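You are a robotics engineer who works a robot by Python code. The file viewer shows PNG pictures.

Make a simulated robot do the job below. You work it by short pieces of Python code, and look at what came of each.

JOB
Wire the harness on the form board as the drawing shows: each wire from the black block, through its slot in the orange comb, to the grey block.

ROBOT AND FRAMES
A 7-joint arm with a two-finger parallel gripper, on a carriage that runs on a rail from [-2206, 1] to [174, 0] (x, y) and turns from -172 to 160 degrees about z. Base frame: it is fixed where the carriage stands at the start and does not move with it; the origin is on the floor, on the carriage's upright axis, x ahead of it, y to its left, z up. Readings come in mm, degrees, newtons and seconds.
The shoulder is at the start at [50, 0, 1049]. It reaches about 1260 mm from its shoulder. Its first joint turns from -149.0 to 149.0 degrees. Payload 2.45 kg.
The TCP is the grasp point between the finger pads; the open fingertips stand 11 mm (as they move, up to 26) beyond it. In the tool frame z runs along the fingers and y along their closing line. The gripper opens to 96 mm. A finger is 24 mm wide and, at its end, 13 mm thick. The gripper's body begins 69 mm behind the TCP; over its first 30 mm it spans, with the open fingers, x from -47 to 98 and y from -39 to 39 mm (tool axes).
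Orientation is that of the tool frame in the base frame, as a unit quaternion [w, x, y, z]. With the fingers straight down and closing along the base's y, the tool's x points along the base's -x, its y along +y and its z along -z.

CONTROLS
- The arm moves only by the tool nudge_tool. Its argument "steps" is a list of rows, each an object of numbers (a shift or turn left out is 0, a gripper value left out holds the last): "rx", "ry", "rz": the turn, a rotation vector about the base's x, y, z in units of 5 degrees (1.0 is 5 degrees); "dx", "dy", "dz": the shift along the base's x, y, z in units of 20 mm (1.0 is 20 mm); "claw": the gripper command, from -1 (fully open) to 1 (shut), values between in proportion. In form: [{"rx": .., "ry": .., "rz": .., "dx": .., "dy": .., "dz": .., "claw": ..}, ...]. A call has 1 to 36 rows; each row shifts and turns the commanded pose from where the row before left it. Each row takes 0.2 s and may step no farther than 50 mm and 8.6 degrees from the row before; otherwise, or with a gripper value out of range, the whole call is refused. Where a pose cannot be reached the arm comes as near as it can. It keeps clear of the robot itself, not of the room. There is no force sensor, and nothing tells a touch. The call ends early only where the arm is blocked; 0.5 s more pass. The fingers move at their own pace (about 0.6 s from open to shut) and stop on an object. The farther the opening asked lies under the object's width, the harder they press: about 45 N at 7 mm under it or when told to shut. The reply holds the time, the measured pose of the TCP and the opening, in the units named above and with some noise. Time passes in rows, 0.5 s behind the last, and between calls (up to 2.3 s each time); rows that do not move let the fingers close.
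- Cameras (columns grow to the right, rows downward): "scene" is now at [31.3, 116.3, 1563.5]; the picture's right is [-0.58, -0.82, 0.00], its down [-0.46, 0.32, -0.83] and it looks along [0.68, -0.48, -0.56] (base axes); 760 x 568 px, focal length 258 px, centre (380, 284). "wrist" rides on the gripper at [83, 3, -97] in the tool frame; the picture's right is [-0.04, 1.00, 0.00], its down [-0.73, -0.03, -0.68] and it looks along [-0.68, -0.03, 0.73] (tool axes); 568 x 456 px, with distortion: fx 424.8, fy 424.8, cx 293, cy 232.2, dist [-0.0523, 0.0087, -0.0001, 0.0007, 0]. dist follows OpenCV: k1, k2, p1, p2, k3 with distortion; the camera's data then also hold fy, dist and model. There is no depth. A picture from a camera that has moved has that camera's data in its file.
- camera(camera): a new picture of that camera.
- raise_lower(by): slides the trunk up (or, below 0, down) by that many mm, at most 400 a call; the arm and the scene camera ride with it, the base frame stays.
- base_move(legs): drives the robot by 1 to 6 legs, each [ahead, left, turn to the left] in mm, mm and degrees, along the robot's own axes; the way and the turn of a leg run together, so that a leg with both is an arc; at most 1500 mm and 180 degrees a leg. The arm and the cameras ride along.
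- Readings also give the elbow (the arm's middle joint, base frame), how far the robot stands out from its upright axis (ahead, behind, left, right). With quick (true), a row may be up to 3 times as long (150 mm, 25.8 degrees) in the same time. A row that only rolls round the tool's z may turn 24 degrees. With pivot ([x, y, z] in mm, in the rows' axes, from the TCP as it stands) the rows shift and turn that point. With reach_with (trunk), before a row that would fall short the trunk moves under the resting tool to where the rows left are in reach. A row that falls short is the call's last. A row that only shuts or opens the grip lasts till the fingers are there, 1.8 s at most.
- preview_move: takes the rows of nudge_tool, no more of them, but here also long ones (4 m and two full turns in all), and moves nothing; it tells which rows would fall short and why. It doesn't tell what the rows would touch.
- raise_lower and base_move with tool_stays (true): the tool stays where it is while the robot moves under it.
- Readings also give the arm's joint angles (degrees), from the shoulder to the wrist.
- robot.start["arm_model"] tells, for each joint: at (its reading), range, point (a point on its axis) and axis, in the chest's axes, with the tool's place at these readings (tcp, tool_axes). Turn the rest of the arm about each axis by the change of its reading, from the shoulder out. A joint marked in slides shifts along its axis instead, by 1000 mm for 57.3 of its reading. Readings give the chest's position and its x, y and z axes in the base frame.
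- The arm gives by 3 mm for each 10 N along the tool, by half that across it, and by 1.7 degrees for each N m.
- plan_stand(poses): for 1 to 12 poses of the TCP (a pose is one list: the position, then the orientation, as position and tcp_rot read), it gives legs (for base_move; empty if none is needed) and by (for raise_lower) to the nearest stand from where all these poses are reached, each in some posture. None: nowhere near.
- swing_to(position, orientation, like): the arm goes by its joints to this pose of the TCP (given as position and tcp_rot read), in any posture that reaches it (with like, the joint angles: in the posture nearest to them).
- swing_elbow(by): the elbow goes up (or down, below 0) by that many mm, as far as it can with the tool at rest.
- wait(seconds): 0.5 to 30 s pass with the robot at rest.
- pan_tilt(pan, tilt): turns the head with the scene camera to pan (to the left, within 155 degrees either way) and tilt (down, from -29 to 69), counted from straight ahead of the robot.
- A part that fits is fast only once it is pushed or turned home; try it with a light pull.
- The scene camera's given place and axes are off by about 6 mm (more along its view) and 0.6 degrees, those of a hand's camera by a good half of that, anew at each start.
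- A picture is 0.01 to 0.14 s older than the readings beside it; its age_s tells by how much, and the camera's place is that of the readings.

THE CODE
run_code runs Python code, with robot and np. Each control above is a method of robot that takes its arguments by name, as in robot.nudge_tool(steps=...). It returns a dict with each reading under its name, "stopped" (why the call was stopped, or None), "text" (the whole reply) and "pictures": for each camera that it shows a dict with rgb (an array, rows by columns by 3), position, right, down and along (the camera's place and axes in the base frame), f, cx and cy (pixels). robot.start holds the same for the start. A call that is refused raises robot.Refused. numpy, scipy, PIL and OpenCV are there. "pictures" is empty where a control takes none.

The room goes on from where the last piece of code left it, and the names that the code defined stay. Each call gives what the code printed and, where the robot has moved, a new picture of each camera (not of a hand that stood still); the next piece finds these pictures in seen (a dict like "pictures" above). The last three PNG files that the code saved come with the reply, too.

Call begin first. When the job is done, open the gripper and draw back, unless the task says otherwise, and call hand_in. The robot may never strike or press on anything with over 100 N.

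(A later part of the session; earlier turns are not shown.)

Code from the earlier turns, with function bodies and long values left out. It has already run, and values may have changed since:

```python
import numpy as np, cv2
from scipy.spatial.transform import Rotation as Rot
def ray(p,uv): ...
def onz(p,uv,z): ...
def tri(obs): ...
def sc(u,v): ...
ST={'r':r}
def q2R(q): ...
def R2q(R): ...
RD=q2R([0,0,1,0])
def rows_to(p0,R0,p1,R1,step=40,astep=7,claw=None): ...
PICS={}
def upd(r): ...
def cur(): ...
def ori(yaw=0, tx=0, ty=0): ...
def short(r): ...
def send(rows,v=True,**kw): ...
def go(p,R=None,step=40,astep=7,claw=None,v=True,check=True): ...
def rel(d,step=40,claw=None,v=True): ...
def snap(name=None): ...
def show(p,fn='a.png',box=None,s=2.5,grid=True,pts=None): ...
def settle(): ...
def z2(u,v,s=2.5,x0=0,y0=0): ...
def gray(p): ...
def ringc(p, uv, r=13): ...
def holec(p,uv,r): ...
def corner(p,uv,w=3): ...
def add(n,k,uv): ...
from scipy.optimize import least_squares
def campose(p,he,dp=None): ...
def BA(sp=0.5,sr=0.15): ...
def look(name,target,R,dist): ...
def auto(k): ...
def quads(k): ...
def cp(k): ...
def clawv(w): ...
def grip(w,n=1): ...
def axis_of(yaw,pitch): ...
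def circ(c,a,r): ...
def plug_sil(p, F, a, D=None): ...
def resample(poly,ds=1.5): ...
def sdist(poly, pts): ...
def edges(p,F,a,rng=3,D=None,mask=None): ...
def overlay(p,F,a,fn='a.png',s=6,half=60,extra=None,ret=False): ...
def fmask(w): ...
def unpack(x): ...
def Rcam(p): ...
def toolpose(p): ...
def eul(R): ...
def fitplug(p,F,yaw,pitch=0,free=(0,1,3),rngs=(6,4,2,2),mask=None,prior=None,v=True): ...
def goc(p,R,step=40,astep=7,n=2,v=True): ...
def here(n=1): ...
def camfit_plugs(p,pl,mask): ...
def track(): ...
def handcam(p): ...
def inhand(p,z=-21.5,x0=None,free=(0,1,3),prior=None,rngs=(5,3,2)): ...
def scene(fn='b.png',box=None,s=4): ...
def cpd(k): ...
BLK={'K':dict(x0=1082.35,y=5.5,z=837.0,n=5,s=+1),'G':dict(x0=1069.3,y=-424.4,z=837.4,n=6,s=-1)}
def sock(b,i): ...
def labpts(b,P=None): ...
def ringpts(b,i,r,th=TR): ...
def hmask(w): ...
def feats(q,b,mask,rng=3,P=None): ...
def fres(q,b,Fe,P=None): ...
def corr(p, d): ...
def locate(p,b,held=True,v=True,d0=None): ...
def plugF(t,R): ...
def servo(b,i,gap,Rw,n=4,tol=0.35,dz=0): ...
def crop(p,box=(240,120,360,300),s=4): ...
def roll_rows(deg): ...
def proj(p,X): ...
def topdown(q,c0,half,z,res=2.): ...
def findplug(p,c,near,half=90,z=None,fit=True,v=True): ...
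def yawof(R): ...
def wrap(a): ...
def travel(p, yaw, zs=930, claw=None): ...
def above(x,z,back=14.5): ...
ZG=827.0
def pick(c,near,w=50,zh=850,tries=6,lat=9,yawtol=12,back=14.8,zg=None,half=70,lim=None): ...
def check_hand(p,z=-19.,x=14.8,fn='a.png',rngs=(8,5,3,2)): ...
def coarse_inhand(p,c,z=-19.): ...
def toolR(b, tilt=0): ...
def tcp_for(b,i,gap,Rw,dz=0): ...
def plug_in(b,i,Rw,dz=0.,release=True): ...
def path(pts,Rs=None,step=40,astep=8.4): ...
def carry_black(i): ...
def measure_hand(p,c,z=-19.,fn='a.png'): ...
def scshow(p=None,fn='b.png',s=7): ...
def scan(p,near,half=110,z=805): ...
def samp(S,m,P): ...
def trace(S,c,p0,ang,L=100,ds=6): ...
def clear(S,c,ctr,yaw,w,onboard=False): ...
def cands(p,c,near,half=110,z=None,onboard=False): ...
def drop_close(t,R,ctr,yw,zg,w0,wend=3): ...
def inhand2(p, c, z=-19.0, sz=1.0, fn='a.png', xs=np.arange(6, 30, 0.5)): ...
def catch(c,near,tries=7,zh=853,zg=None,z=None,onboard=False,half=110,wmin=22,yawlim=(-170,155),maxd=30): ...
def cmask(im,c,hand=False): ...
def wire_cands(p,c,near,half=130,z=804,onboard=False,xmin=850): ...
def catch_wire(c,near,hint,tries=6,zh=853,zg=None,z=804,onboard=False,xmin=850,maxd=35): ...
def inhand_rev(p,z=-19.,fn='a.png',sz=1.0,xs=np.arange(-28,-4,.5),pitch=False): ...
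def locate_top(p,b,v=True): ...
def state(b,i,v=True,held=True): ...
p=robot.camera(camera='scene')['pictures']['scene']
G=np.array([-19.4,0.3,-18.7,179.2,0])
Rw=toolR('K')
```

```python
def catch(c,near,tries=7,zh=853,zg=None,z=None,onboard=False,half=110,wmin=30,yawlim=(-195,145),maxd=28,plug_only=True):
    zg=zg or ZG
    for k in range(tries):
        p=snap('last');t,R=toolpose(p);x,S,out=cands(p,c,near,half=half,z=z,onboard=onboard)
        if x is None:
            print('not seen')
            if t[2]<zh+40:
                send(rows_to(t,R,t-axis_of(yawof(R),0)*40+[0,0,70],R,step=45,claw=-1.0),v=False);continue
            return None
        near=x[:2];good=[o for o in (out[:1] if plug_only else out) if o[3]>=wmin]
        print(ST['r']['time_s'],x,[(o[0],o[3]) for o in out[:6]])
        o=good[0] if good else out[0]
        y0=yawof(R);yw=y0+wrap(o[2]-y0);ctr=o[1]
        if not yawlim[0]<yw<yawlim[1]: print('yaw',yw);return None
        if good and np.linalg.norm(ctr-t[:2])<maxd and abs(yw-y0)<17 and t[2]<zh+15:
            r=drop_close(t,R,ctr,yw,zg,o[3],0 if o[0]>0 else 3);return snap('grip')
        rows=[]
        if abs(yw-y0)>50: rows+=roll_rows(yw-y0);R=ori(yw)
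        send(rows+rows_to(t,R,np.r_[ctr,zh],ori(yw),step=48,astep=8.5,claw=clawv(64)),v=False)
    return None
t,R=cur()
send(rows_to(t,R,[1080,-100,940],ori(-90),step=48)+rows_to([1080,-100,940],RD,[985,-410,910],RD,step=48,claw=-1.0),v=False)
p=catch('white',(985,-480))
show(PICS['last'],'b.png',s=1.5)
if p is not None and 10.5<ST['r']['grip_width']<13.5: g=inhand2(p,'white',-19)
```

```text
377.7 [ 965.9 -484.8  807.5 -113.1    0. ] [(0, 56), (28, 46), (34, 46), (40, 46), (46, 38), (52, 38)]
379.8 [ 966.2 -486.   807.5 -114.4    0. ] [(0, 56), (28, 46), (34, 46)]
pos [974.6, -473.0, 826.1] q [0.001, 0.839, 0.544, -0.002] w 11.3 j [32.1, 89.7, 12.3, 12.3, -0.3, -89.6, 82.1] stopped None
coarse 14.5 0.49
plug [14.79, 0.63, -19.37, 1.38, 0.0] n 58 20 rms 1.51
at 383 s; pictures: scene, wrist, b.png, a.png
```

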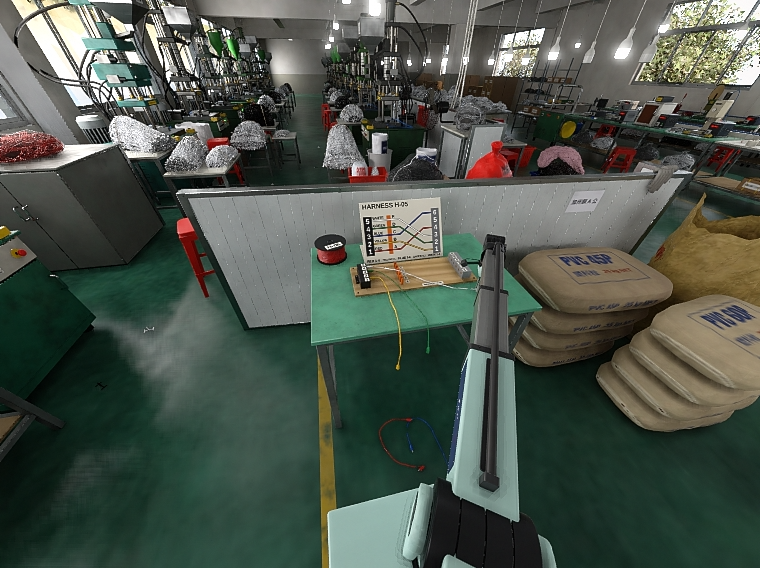

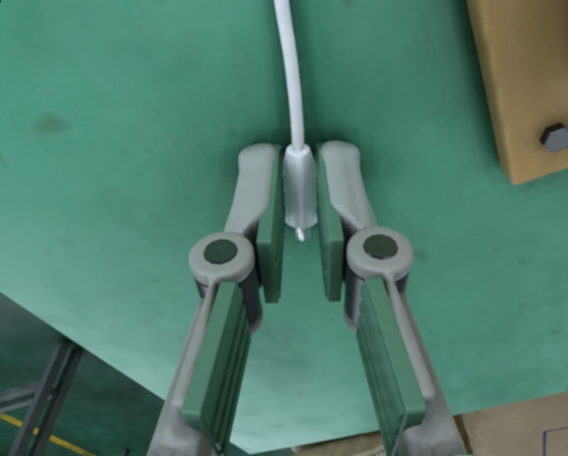

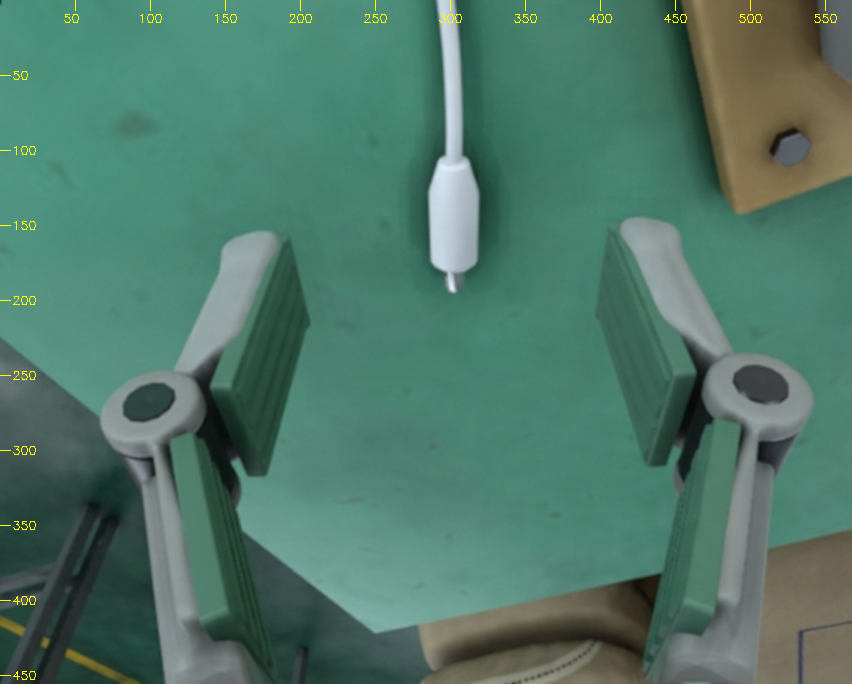

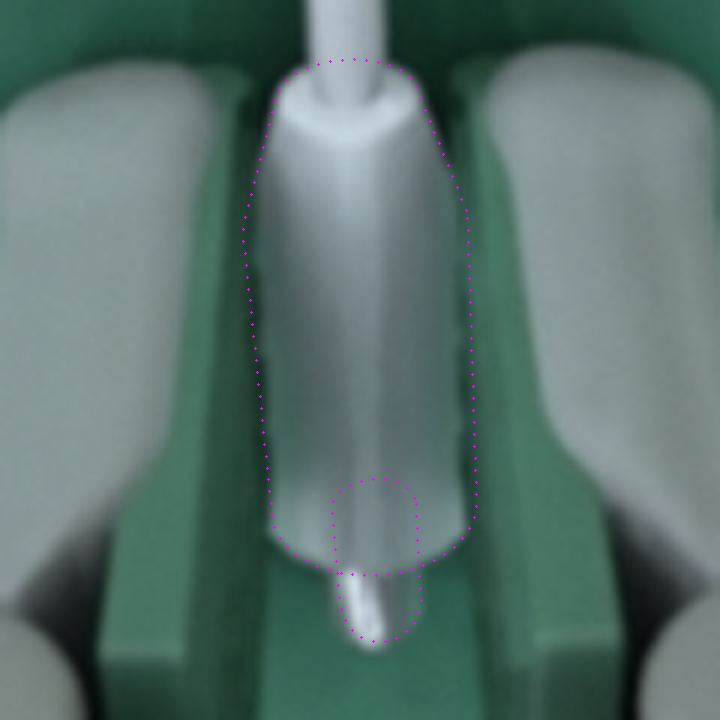

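```python
G=np.array([14.3,0.4,-18.8,0,0])
def arc_pose(i,th,rad=462,tilt=-20,dx=0):
    Rw=toolR('G',tilt);A=sock('K',i)+[0,-27.5,0]
    rear=A+[dx,-rad*np.cos(np.radians(th)),rad*np.sin(np.radians(th))]
    return rear-(Rw*RD.inv()).apply(G[:3]-axis_of(G[3],G[4])*27.3),Rw
def preview_path(pts,Rs):
    t,R=cur();rows=[]
    for q,R1 in zip(pts,Rs):
        R1=R if R1 is None else R1;rows+=rows_to(t,R,q,R1,2000,300);t,R=np.array(q,float),R1
    return robot.preview_move(steps=rows)['text']
P=[([985,-455,850],None),([1030,-400,950],ori(-100)),([1090,-300,1130],ori(-90,ty=-15))]+[arc_pose(5,62,dx=-70),arc_pose(5,62)]
P2=[arc_pose(5,th) for th in (52,42,34,26,18,10)]
print([p[0] for p in P+P2]);txt=preview_path(*zip(*(P+P2)));print(txt)
if 'every row' in txt:
    path(*zip(*P),step=25);upd(robot.wait(seconds=1));scshow(robot.camera(camera='scene')['pictures']['scene'],'a.png')
    path(*zip(*P2),step=14);settle();scshow(robot.camera(camera='scene')['pictures']['scene'],'b.png')
```

```text
[[985, -455, 850], [1030, -400, 950], [1090, -300, 1130], array([1117.5, -251.9, 1262.5]), array([1187.5, -251.9, 1262.5]), array([1187.5, -319.4, 1218.6]), array([1187.5, -378.3, 1163.7]), array([1187.5, -418. , 1112.9]), array([1187.5, -450.2, 1057.1]), array([1187.5, -474.4,  997.3]), array([1187.5, -490. ,  934.8])]
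every row is in reach
pos [1186.7, -251.1, 1264.3] q [0.122, 0.698, 0.694, 0.127] w 11.3 j [15.8, 114.3, 15.9, 15.9, 5.6, -94.8, 76.0] stopped None
pos [1186.5, -490.5, 933.5] q [0.124, 0.696, 0.697, 0.12] w 11.3 j [28.7, 95.0, 16.1, 16.1, 9.4, -77.5, 60.5] stopped None
at 403 s; pictures: scene, wrist, a.png, b.png
```

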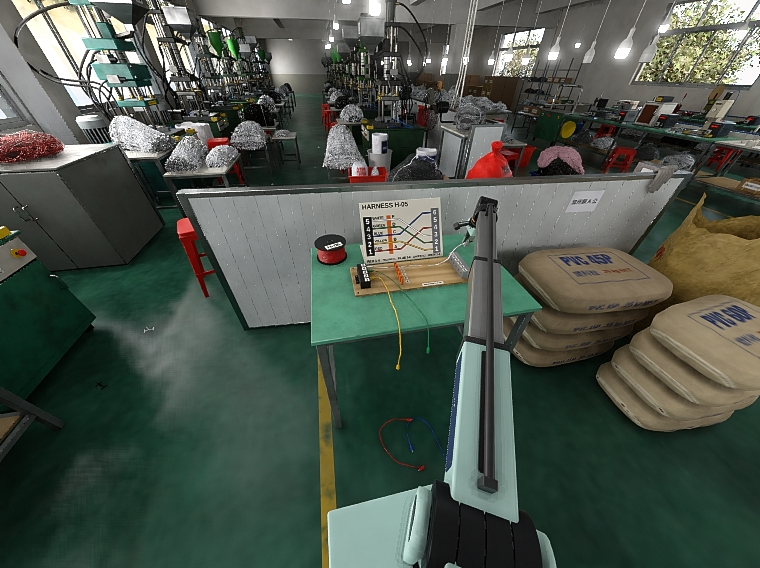

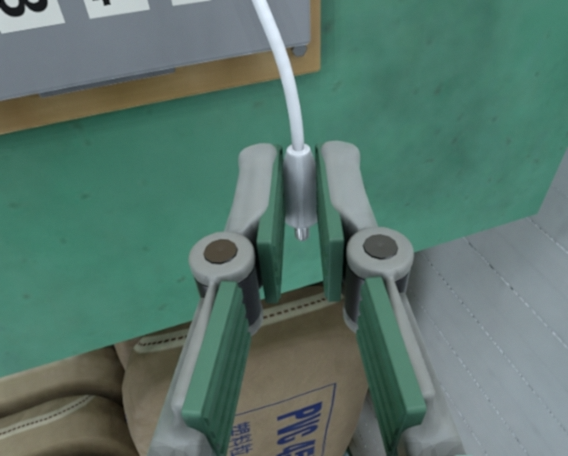

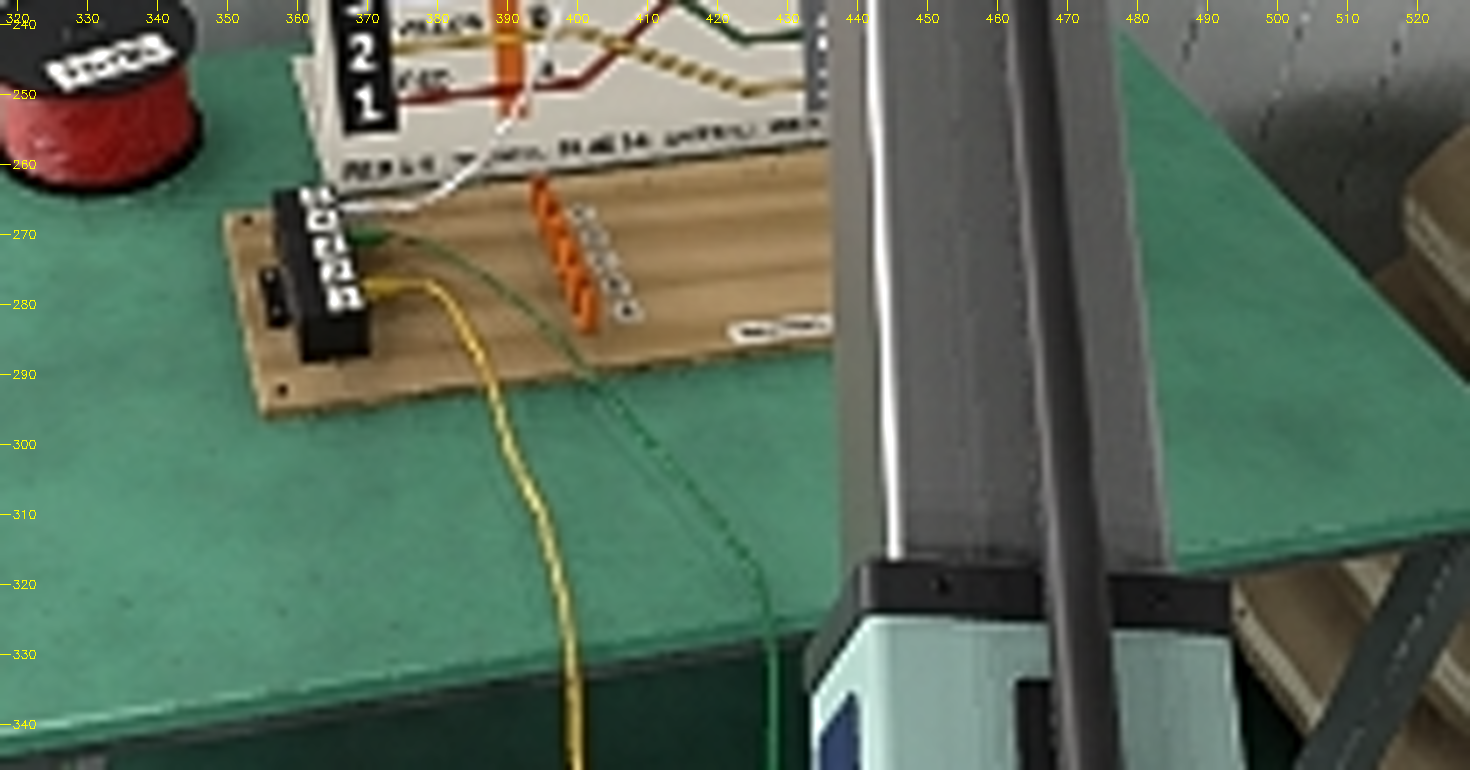

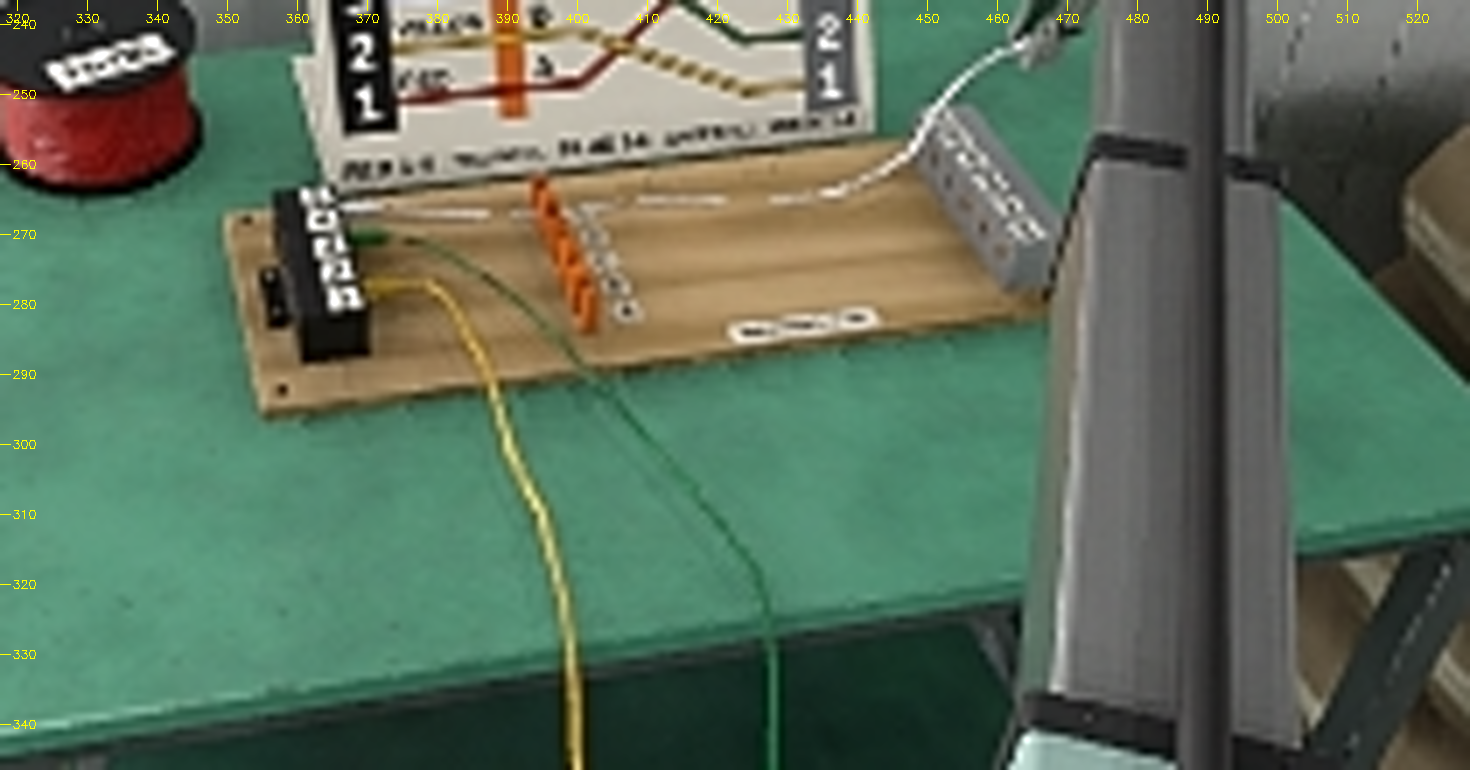

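```python
Rw=toolR('G');tg=tcp_for('G',3,24,Rw,2)
path([[1140,-470,930],[1120,-420,925],[tg[0],tg[1]+3,895],tg],[ori(-90,ty=-8),Rw,Rw,Rw],step=14)
p=snap('w_g');g=inhand2(p,'white',-18.8)
scshow(robot.camera(camera='scene')['pictures']['scene'],'b.png')
```

```text
pos [1125.2, -386.5, 858.3] q [-0.003, 0.707, 0.707, 0.001] w 11.3 j [23.2, 91.5, 15.0, 15.0, 0.2, -91.9, 66.7] stopped None
coarse 29.5 0.36
plug [26.73, 0.3, -16.02, -0.44, 0.0] n 30 15 rms 2.09
at 412 s; pictures: scene, wrist, a.png, b.png
```

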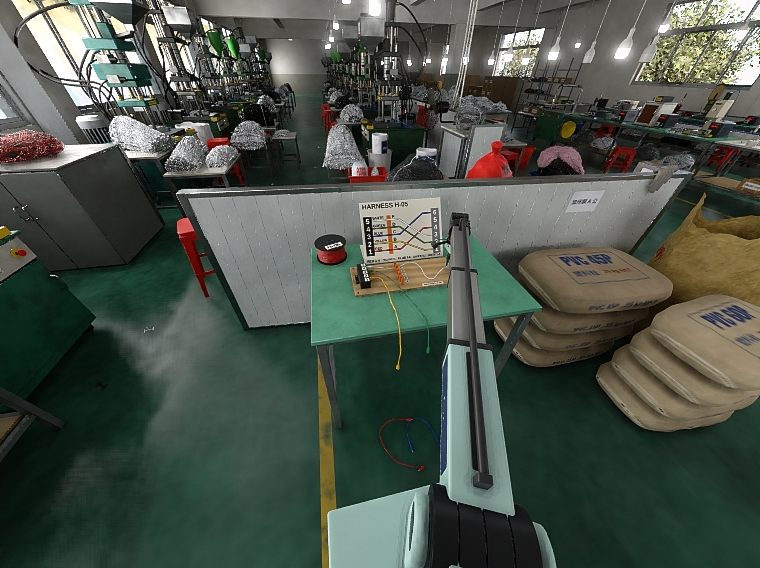

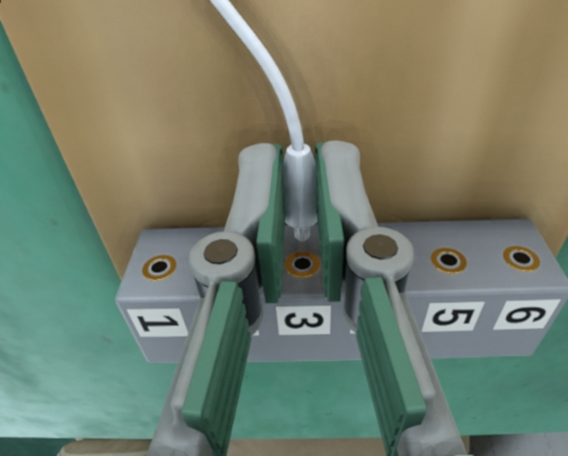

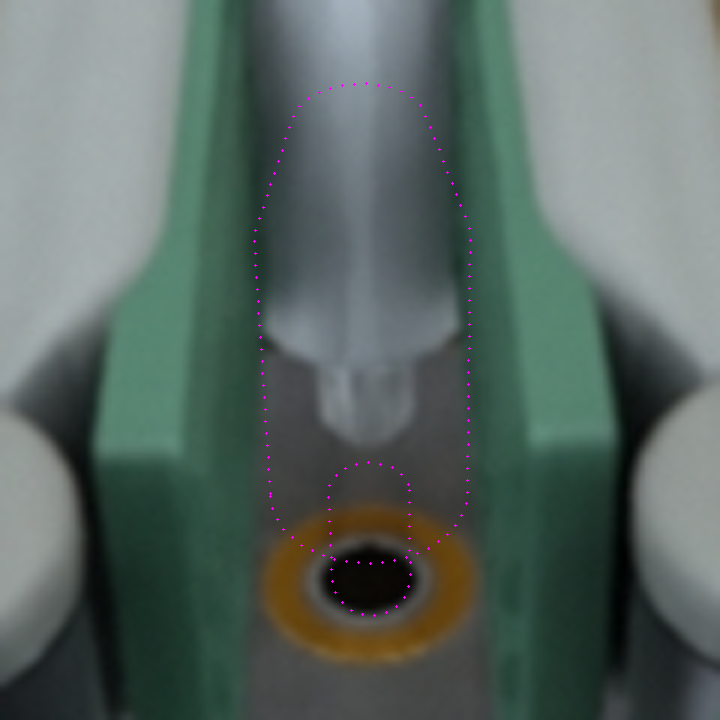

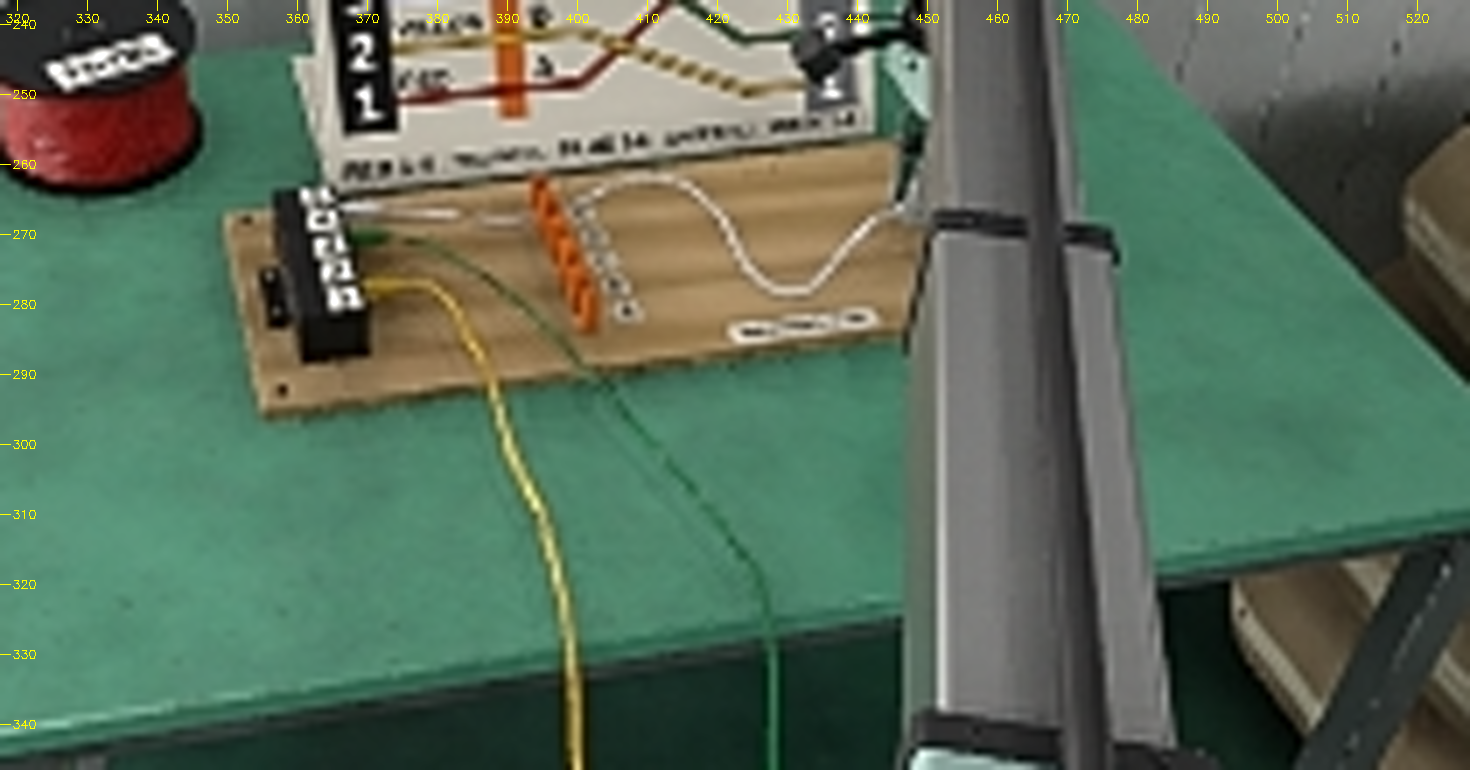

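```python
overlay(handcam(PICS['w_g']),G[:3],axis_of(0,0),fn='a.png')
ok=plug_in('G',3,Rw,dz=-.5)
```

```text
F-sock [0.27, 25.05, 1.64] axis [0.001, -1.0, -0.009] nf 4 11 d [0.2 0.3 1.2] w 11.3
F-sock [0.45, 12.93, -0.43] axis [0.001, -1.0, 0.001] nf 4 9 d [0.2 0.7 0.6] w 11.3
F-sock [0.07, 8.0, 0.36] axis [0.001, -1.0, -0.001] nf 5 10 d [ 1.6 -0.1  0.2] w 11.3
F-sock [0.06, 1.28, 0.44] axis [-0.001, -1.0, -0.007] nf 5 10 d [ 2.   0.4 -0.1] w 11.3
F-sock [0.05, 1.28, 0.37] axis [-0.001, -1.0, 0.002] nf 5 10 d [0.8 0.7 0.2] w 11.3
seated 425.7
at 426 s; pictures: scene, wrist, a.png, b.png
```

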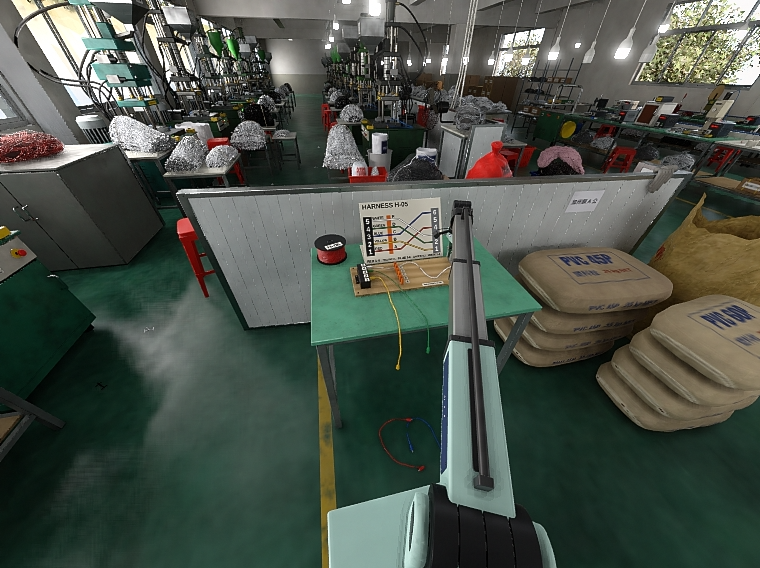

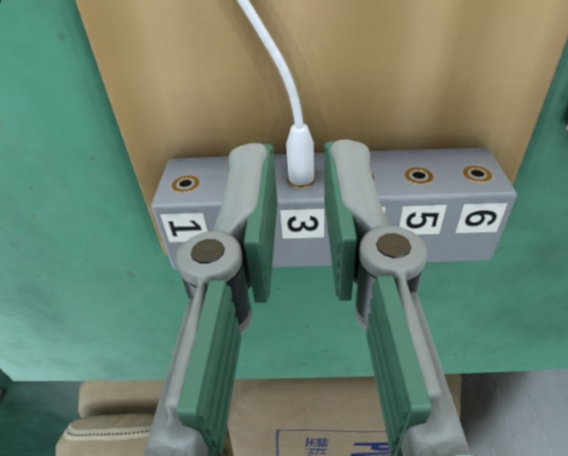

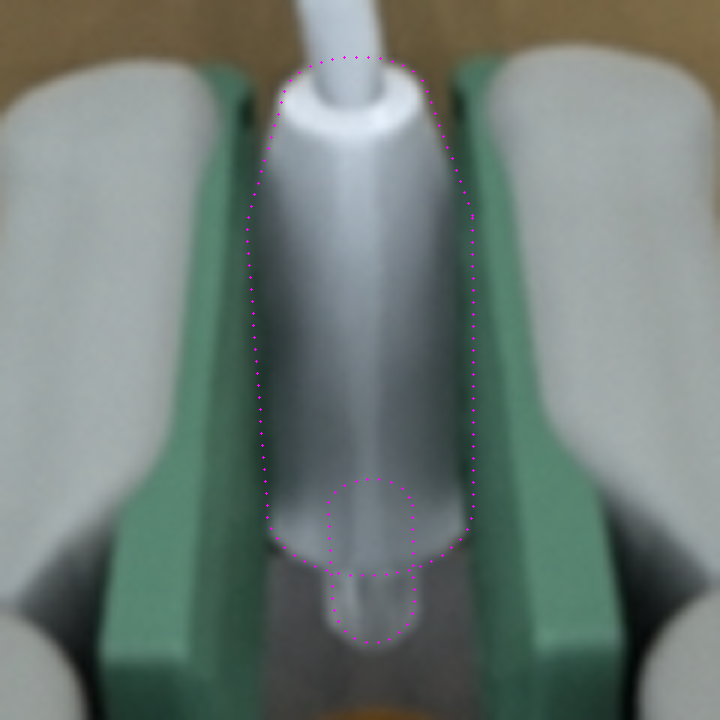

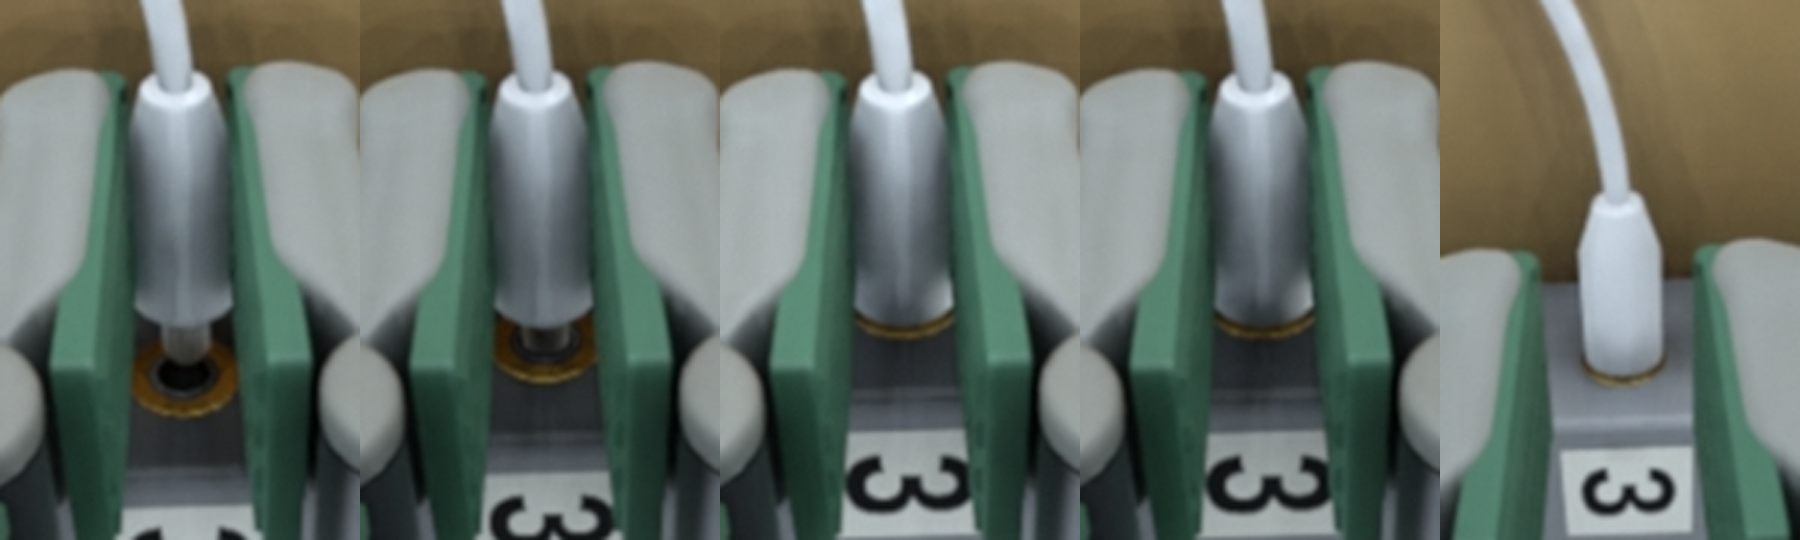

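```python
path([[1140,-300,930],[1170,-90,900]],[ori(-90),ori(-90)],step=45);send([dict(claw=-1.0)],v=False)
p=snap('comb1');show(p,'a.png',s=2)
S_=robot.camera(camera='scene')['pictures']['scene']
for uv in [(428.3,351),(398,367)]:
    o,d=ray(S_,uv);print(o+d*(820-o[0])/d[0])
def horiz(az,el=0):
    return Rot.from_euler('z',az,degrees=True)*ori(180,ty=-90-el)
for az in (0,20):
  print(preview_path([[950,-200,950],[750,-230,950],[730,-220,850],[720,-200,700],[800,-180,690]],[ori(-120),ori(-175),Rot.from_euler('z',az,degrees=True)*ori(180,ty=-45),horiz(az),horiz(az)]))
```

```text
pos [1170.2, -88.8, 899.3] q [0.004, 0.71, 0.705, -0.001] w 16.4 j [5.3, 94.1, 14.2, 14.2, -0.4, -93.8, 85.1] stopped None
[ 820.  -187.9  625.1]
[820.  -57.3 545.4]
would fall short: row 3, 4, 5 (row 3: joint 3, 4 at its end (1 is at the shoulder); short by 35.0 mm and 16.0 degrees; another posture of the arm reaches the last pose; with reach_with the robot looks for a place from which the rows are in reach)
would fall short: row 3, 4, 5 (row 3: joint 3, 4 at its end (1 is at the shoulder); short by 13.0 mm and 6.0 degrees; another posture of the arm reaches the last pose; with reach_with the robot looks for a place from which the rows are in reach)
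at 435 s; pictures: scene, wrist, a.png
```

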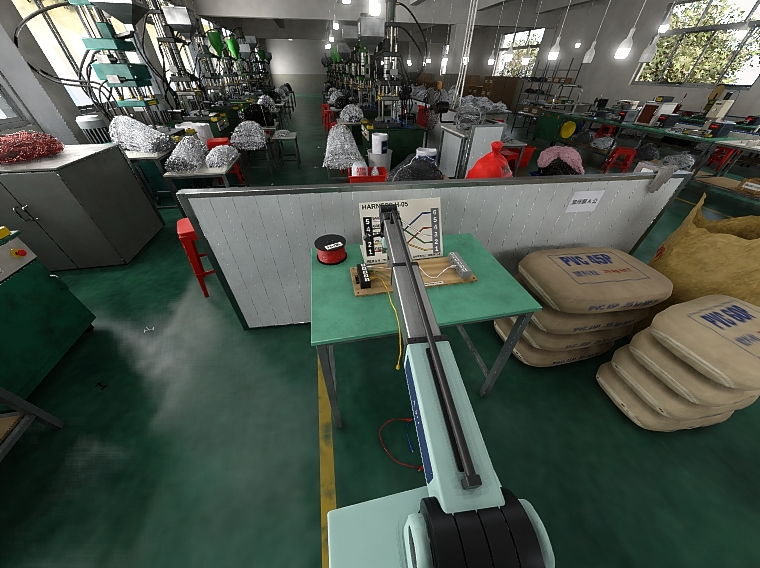

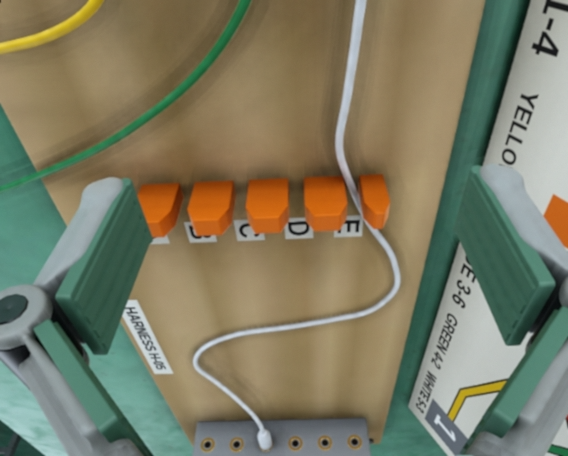

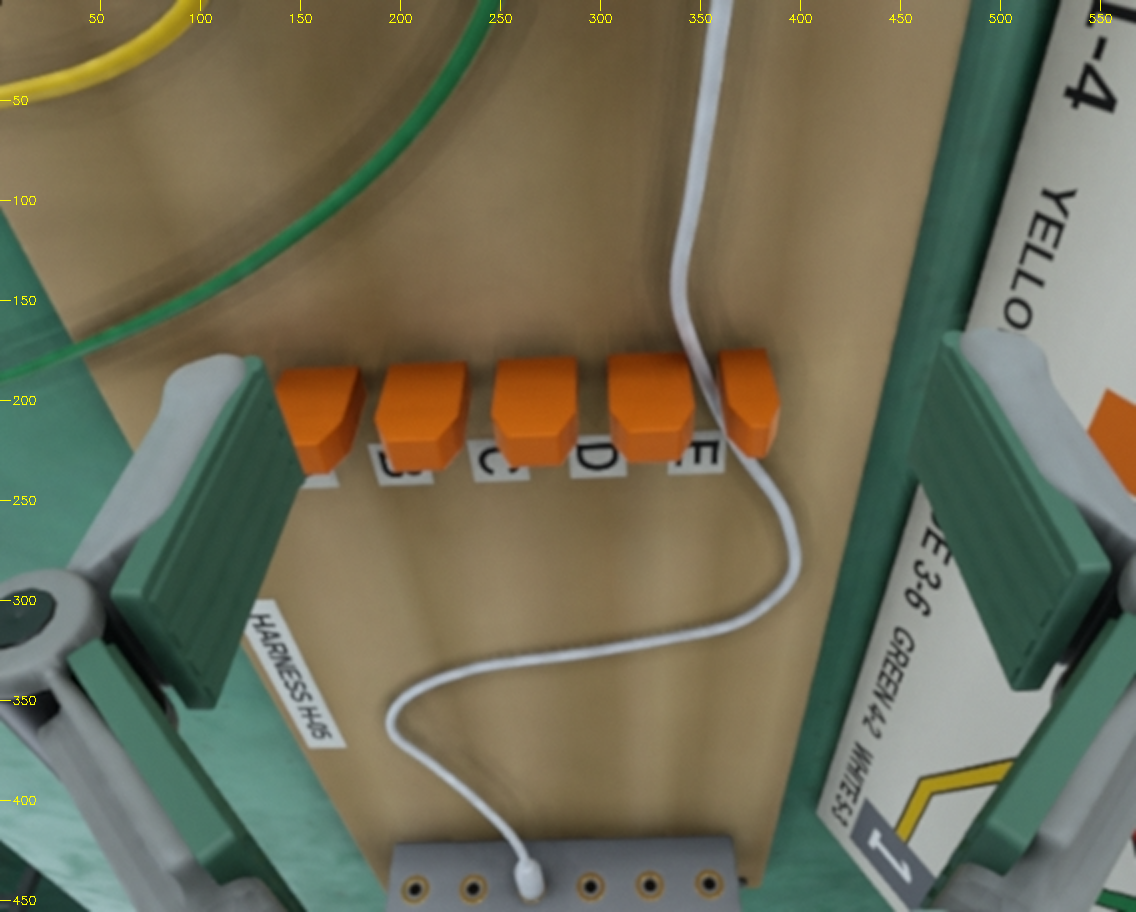

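```python
AZ=40
def lean(az,a): return Rot.from_euler('z',az,degrees=True)*ori(180,ty=-a)
pts=[[1000,-250,950],[800,-330,950],[755,-270,850],[750,-250,720],[755,-243,640]]
Rs=[ori(-115),ori(-140),lean(AZ,45),lean(AZ,90),lean(AZ,90)]
txt=preview_path(pts,Rs);print(txt)
if 'every row' in txt:
    path(pts,Rs,step=40);settle();p=snap('h1');show(p,'a.png',s=2)
    rel([22,-26,-10],step=20,v=False);settle();p=snap('h2');show(p,'b.png',s=2)
```

```text
every row is in reach
pos [754.6, -243.7, 637.8] q [-0.245, 0.661, 0.243, 0.666] w 96.0 j [46.1, 52.3, 6.1, 6.1, 92.6, -87.4, 52.2] stopped None
at 450 s; pictures: scene, wrist, a.png, b.png
```

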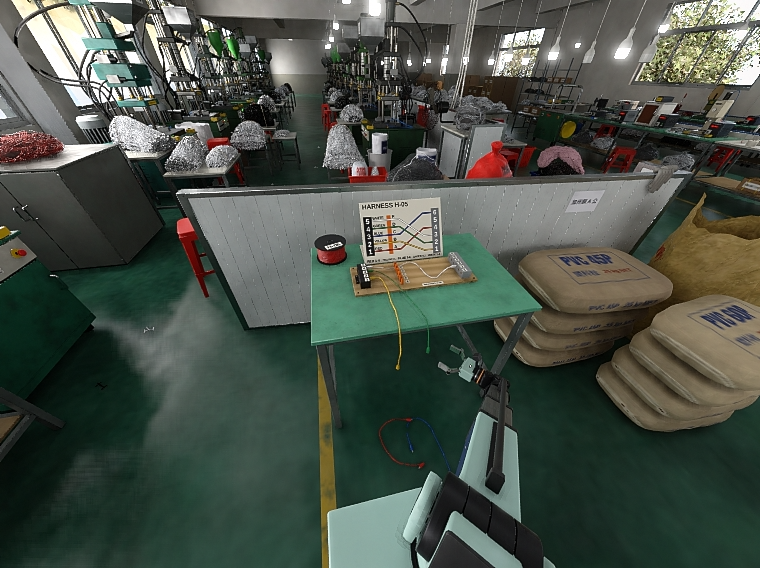

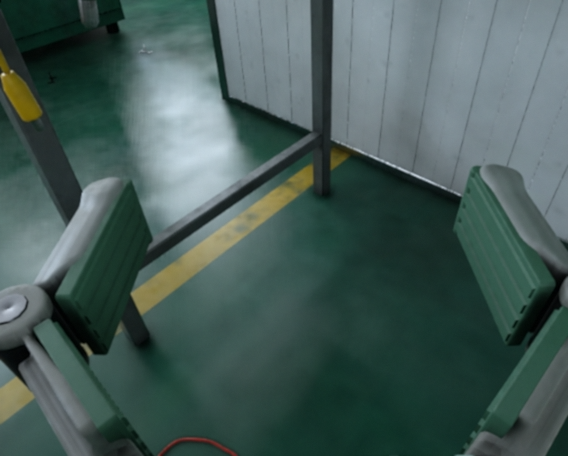

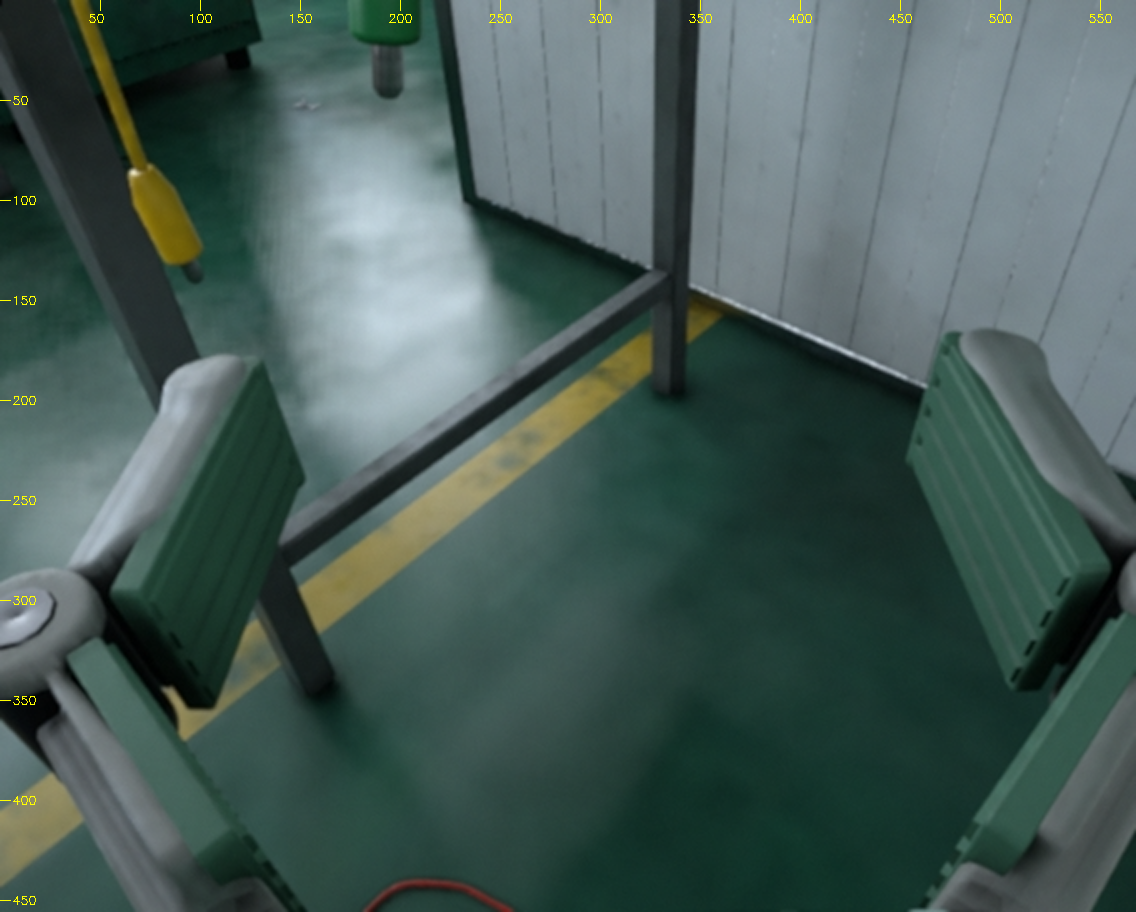

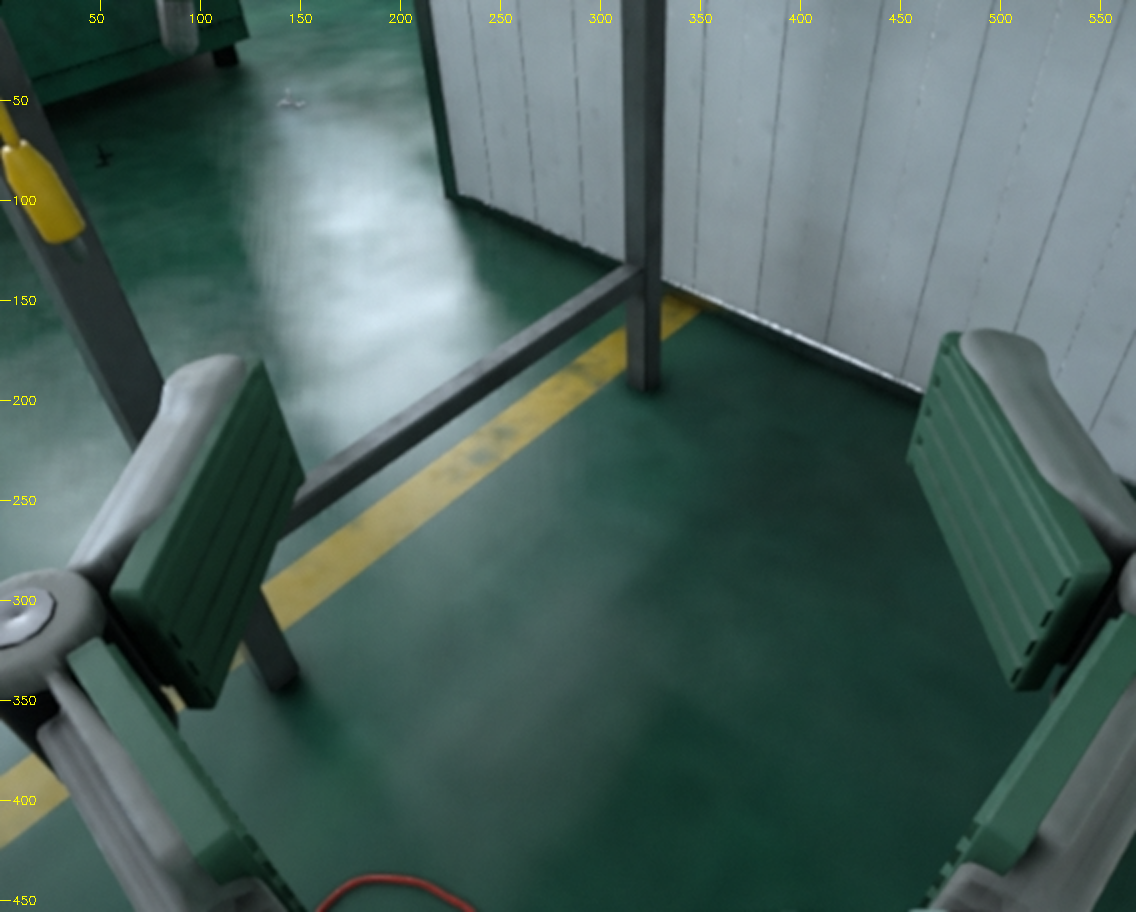

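```python
Xg_,e_=tri([(cp('h1'),(194,43)),(cp('h2'),(90,20))]);print(Xg_,e_)
print('yellow',tri([(cp('h1'),(96,136)),(cp('h2'),(39,126))]),tri([(cp('h1'),(71,85)),(cp('h2'),(7,73))]))
RH=lean(AZ,90);fw=RH.apply([0,0,1]);sd=RH.apply([0,1,0]);print(fw,sd)
c0=Xg_+[0,0,22]
path([c0-fw*75+sd*18],[RH],step=15);settle();p=snap('h3');show(p,'a.png',s=2)
path([c0-fw*60-sd*18+[0,0,8]],[RH],step=15);settle();p=snap('h4');show(p,'b.png',s=2)
```

```text
[ 777.  -179.6  672.3] [array([ 0.3, -1.9]), array([-0.1,  1.9])]
yellow (array([781. , -54.9, 592.4]), [array([ 0.1, -0.5]), array([-0.1,  0.5])]) (array([776. , -60.7, 628.9]), [array([ 0.1, -0.7]), array([-0.1,  0.8])])
[ 0.8  0.6 -0. ] [ 0.6 -0.8 -0. ]
pos [731.9, -239.7, 694.8] q [-0.24, 0.665, 0.242, 0.665] w 96.0 j [47.8, 55.3, 4.7, 4.7, 91.3, -88.1, 55.1] stopped None
pos [719.7, -205.5, 702.2] q [-0.24, 0.665, 0.241, 0.665] w 96.0 j [46.2, 54.0, 3.7, 3.7, 92.4, -86.8, 53.7] stopped None
at 459 s; pictures: scene, wrist, a.png, b.png
```

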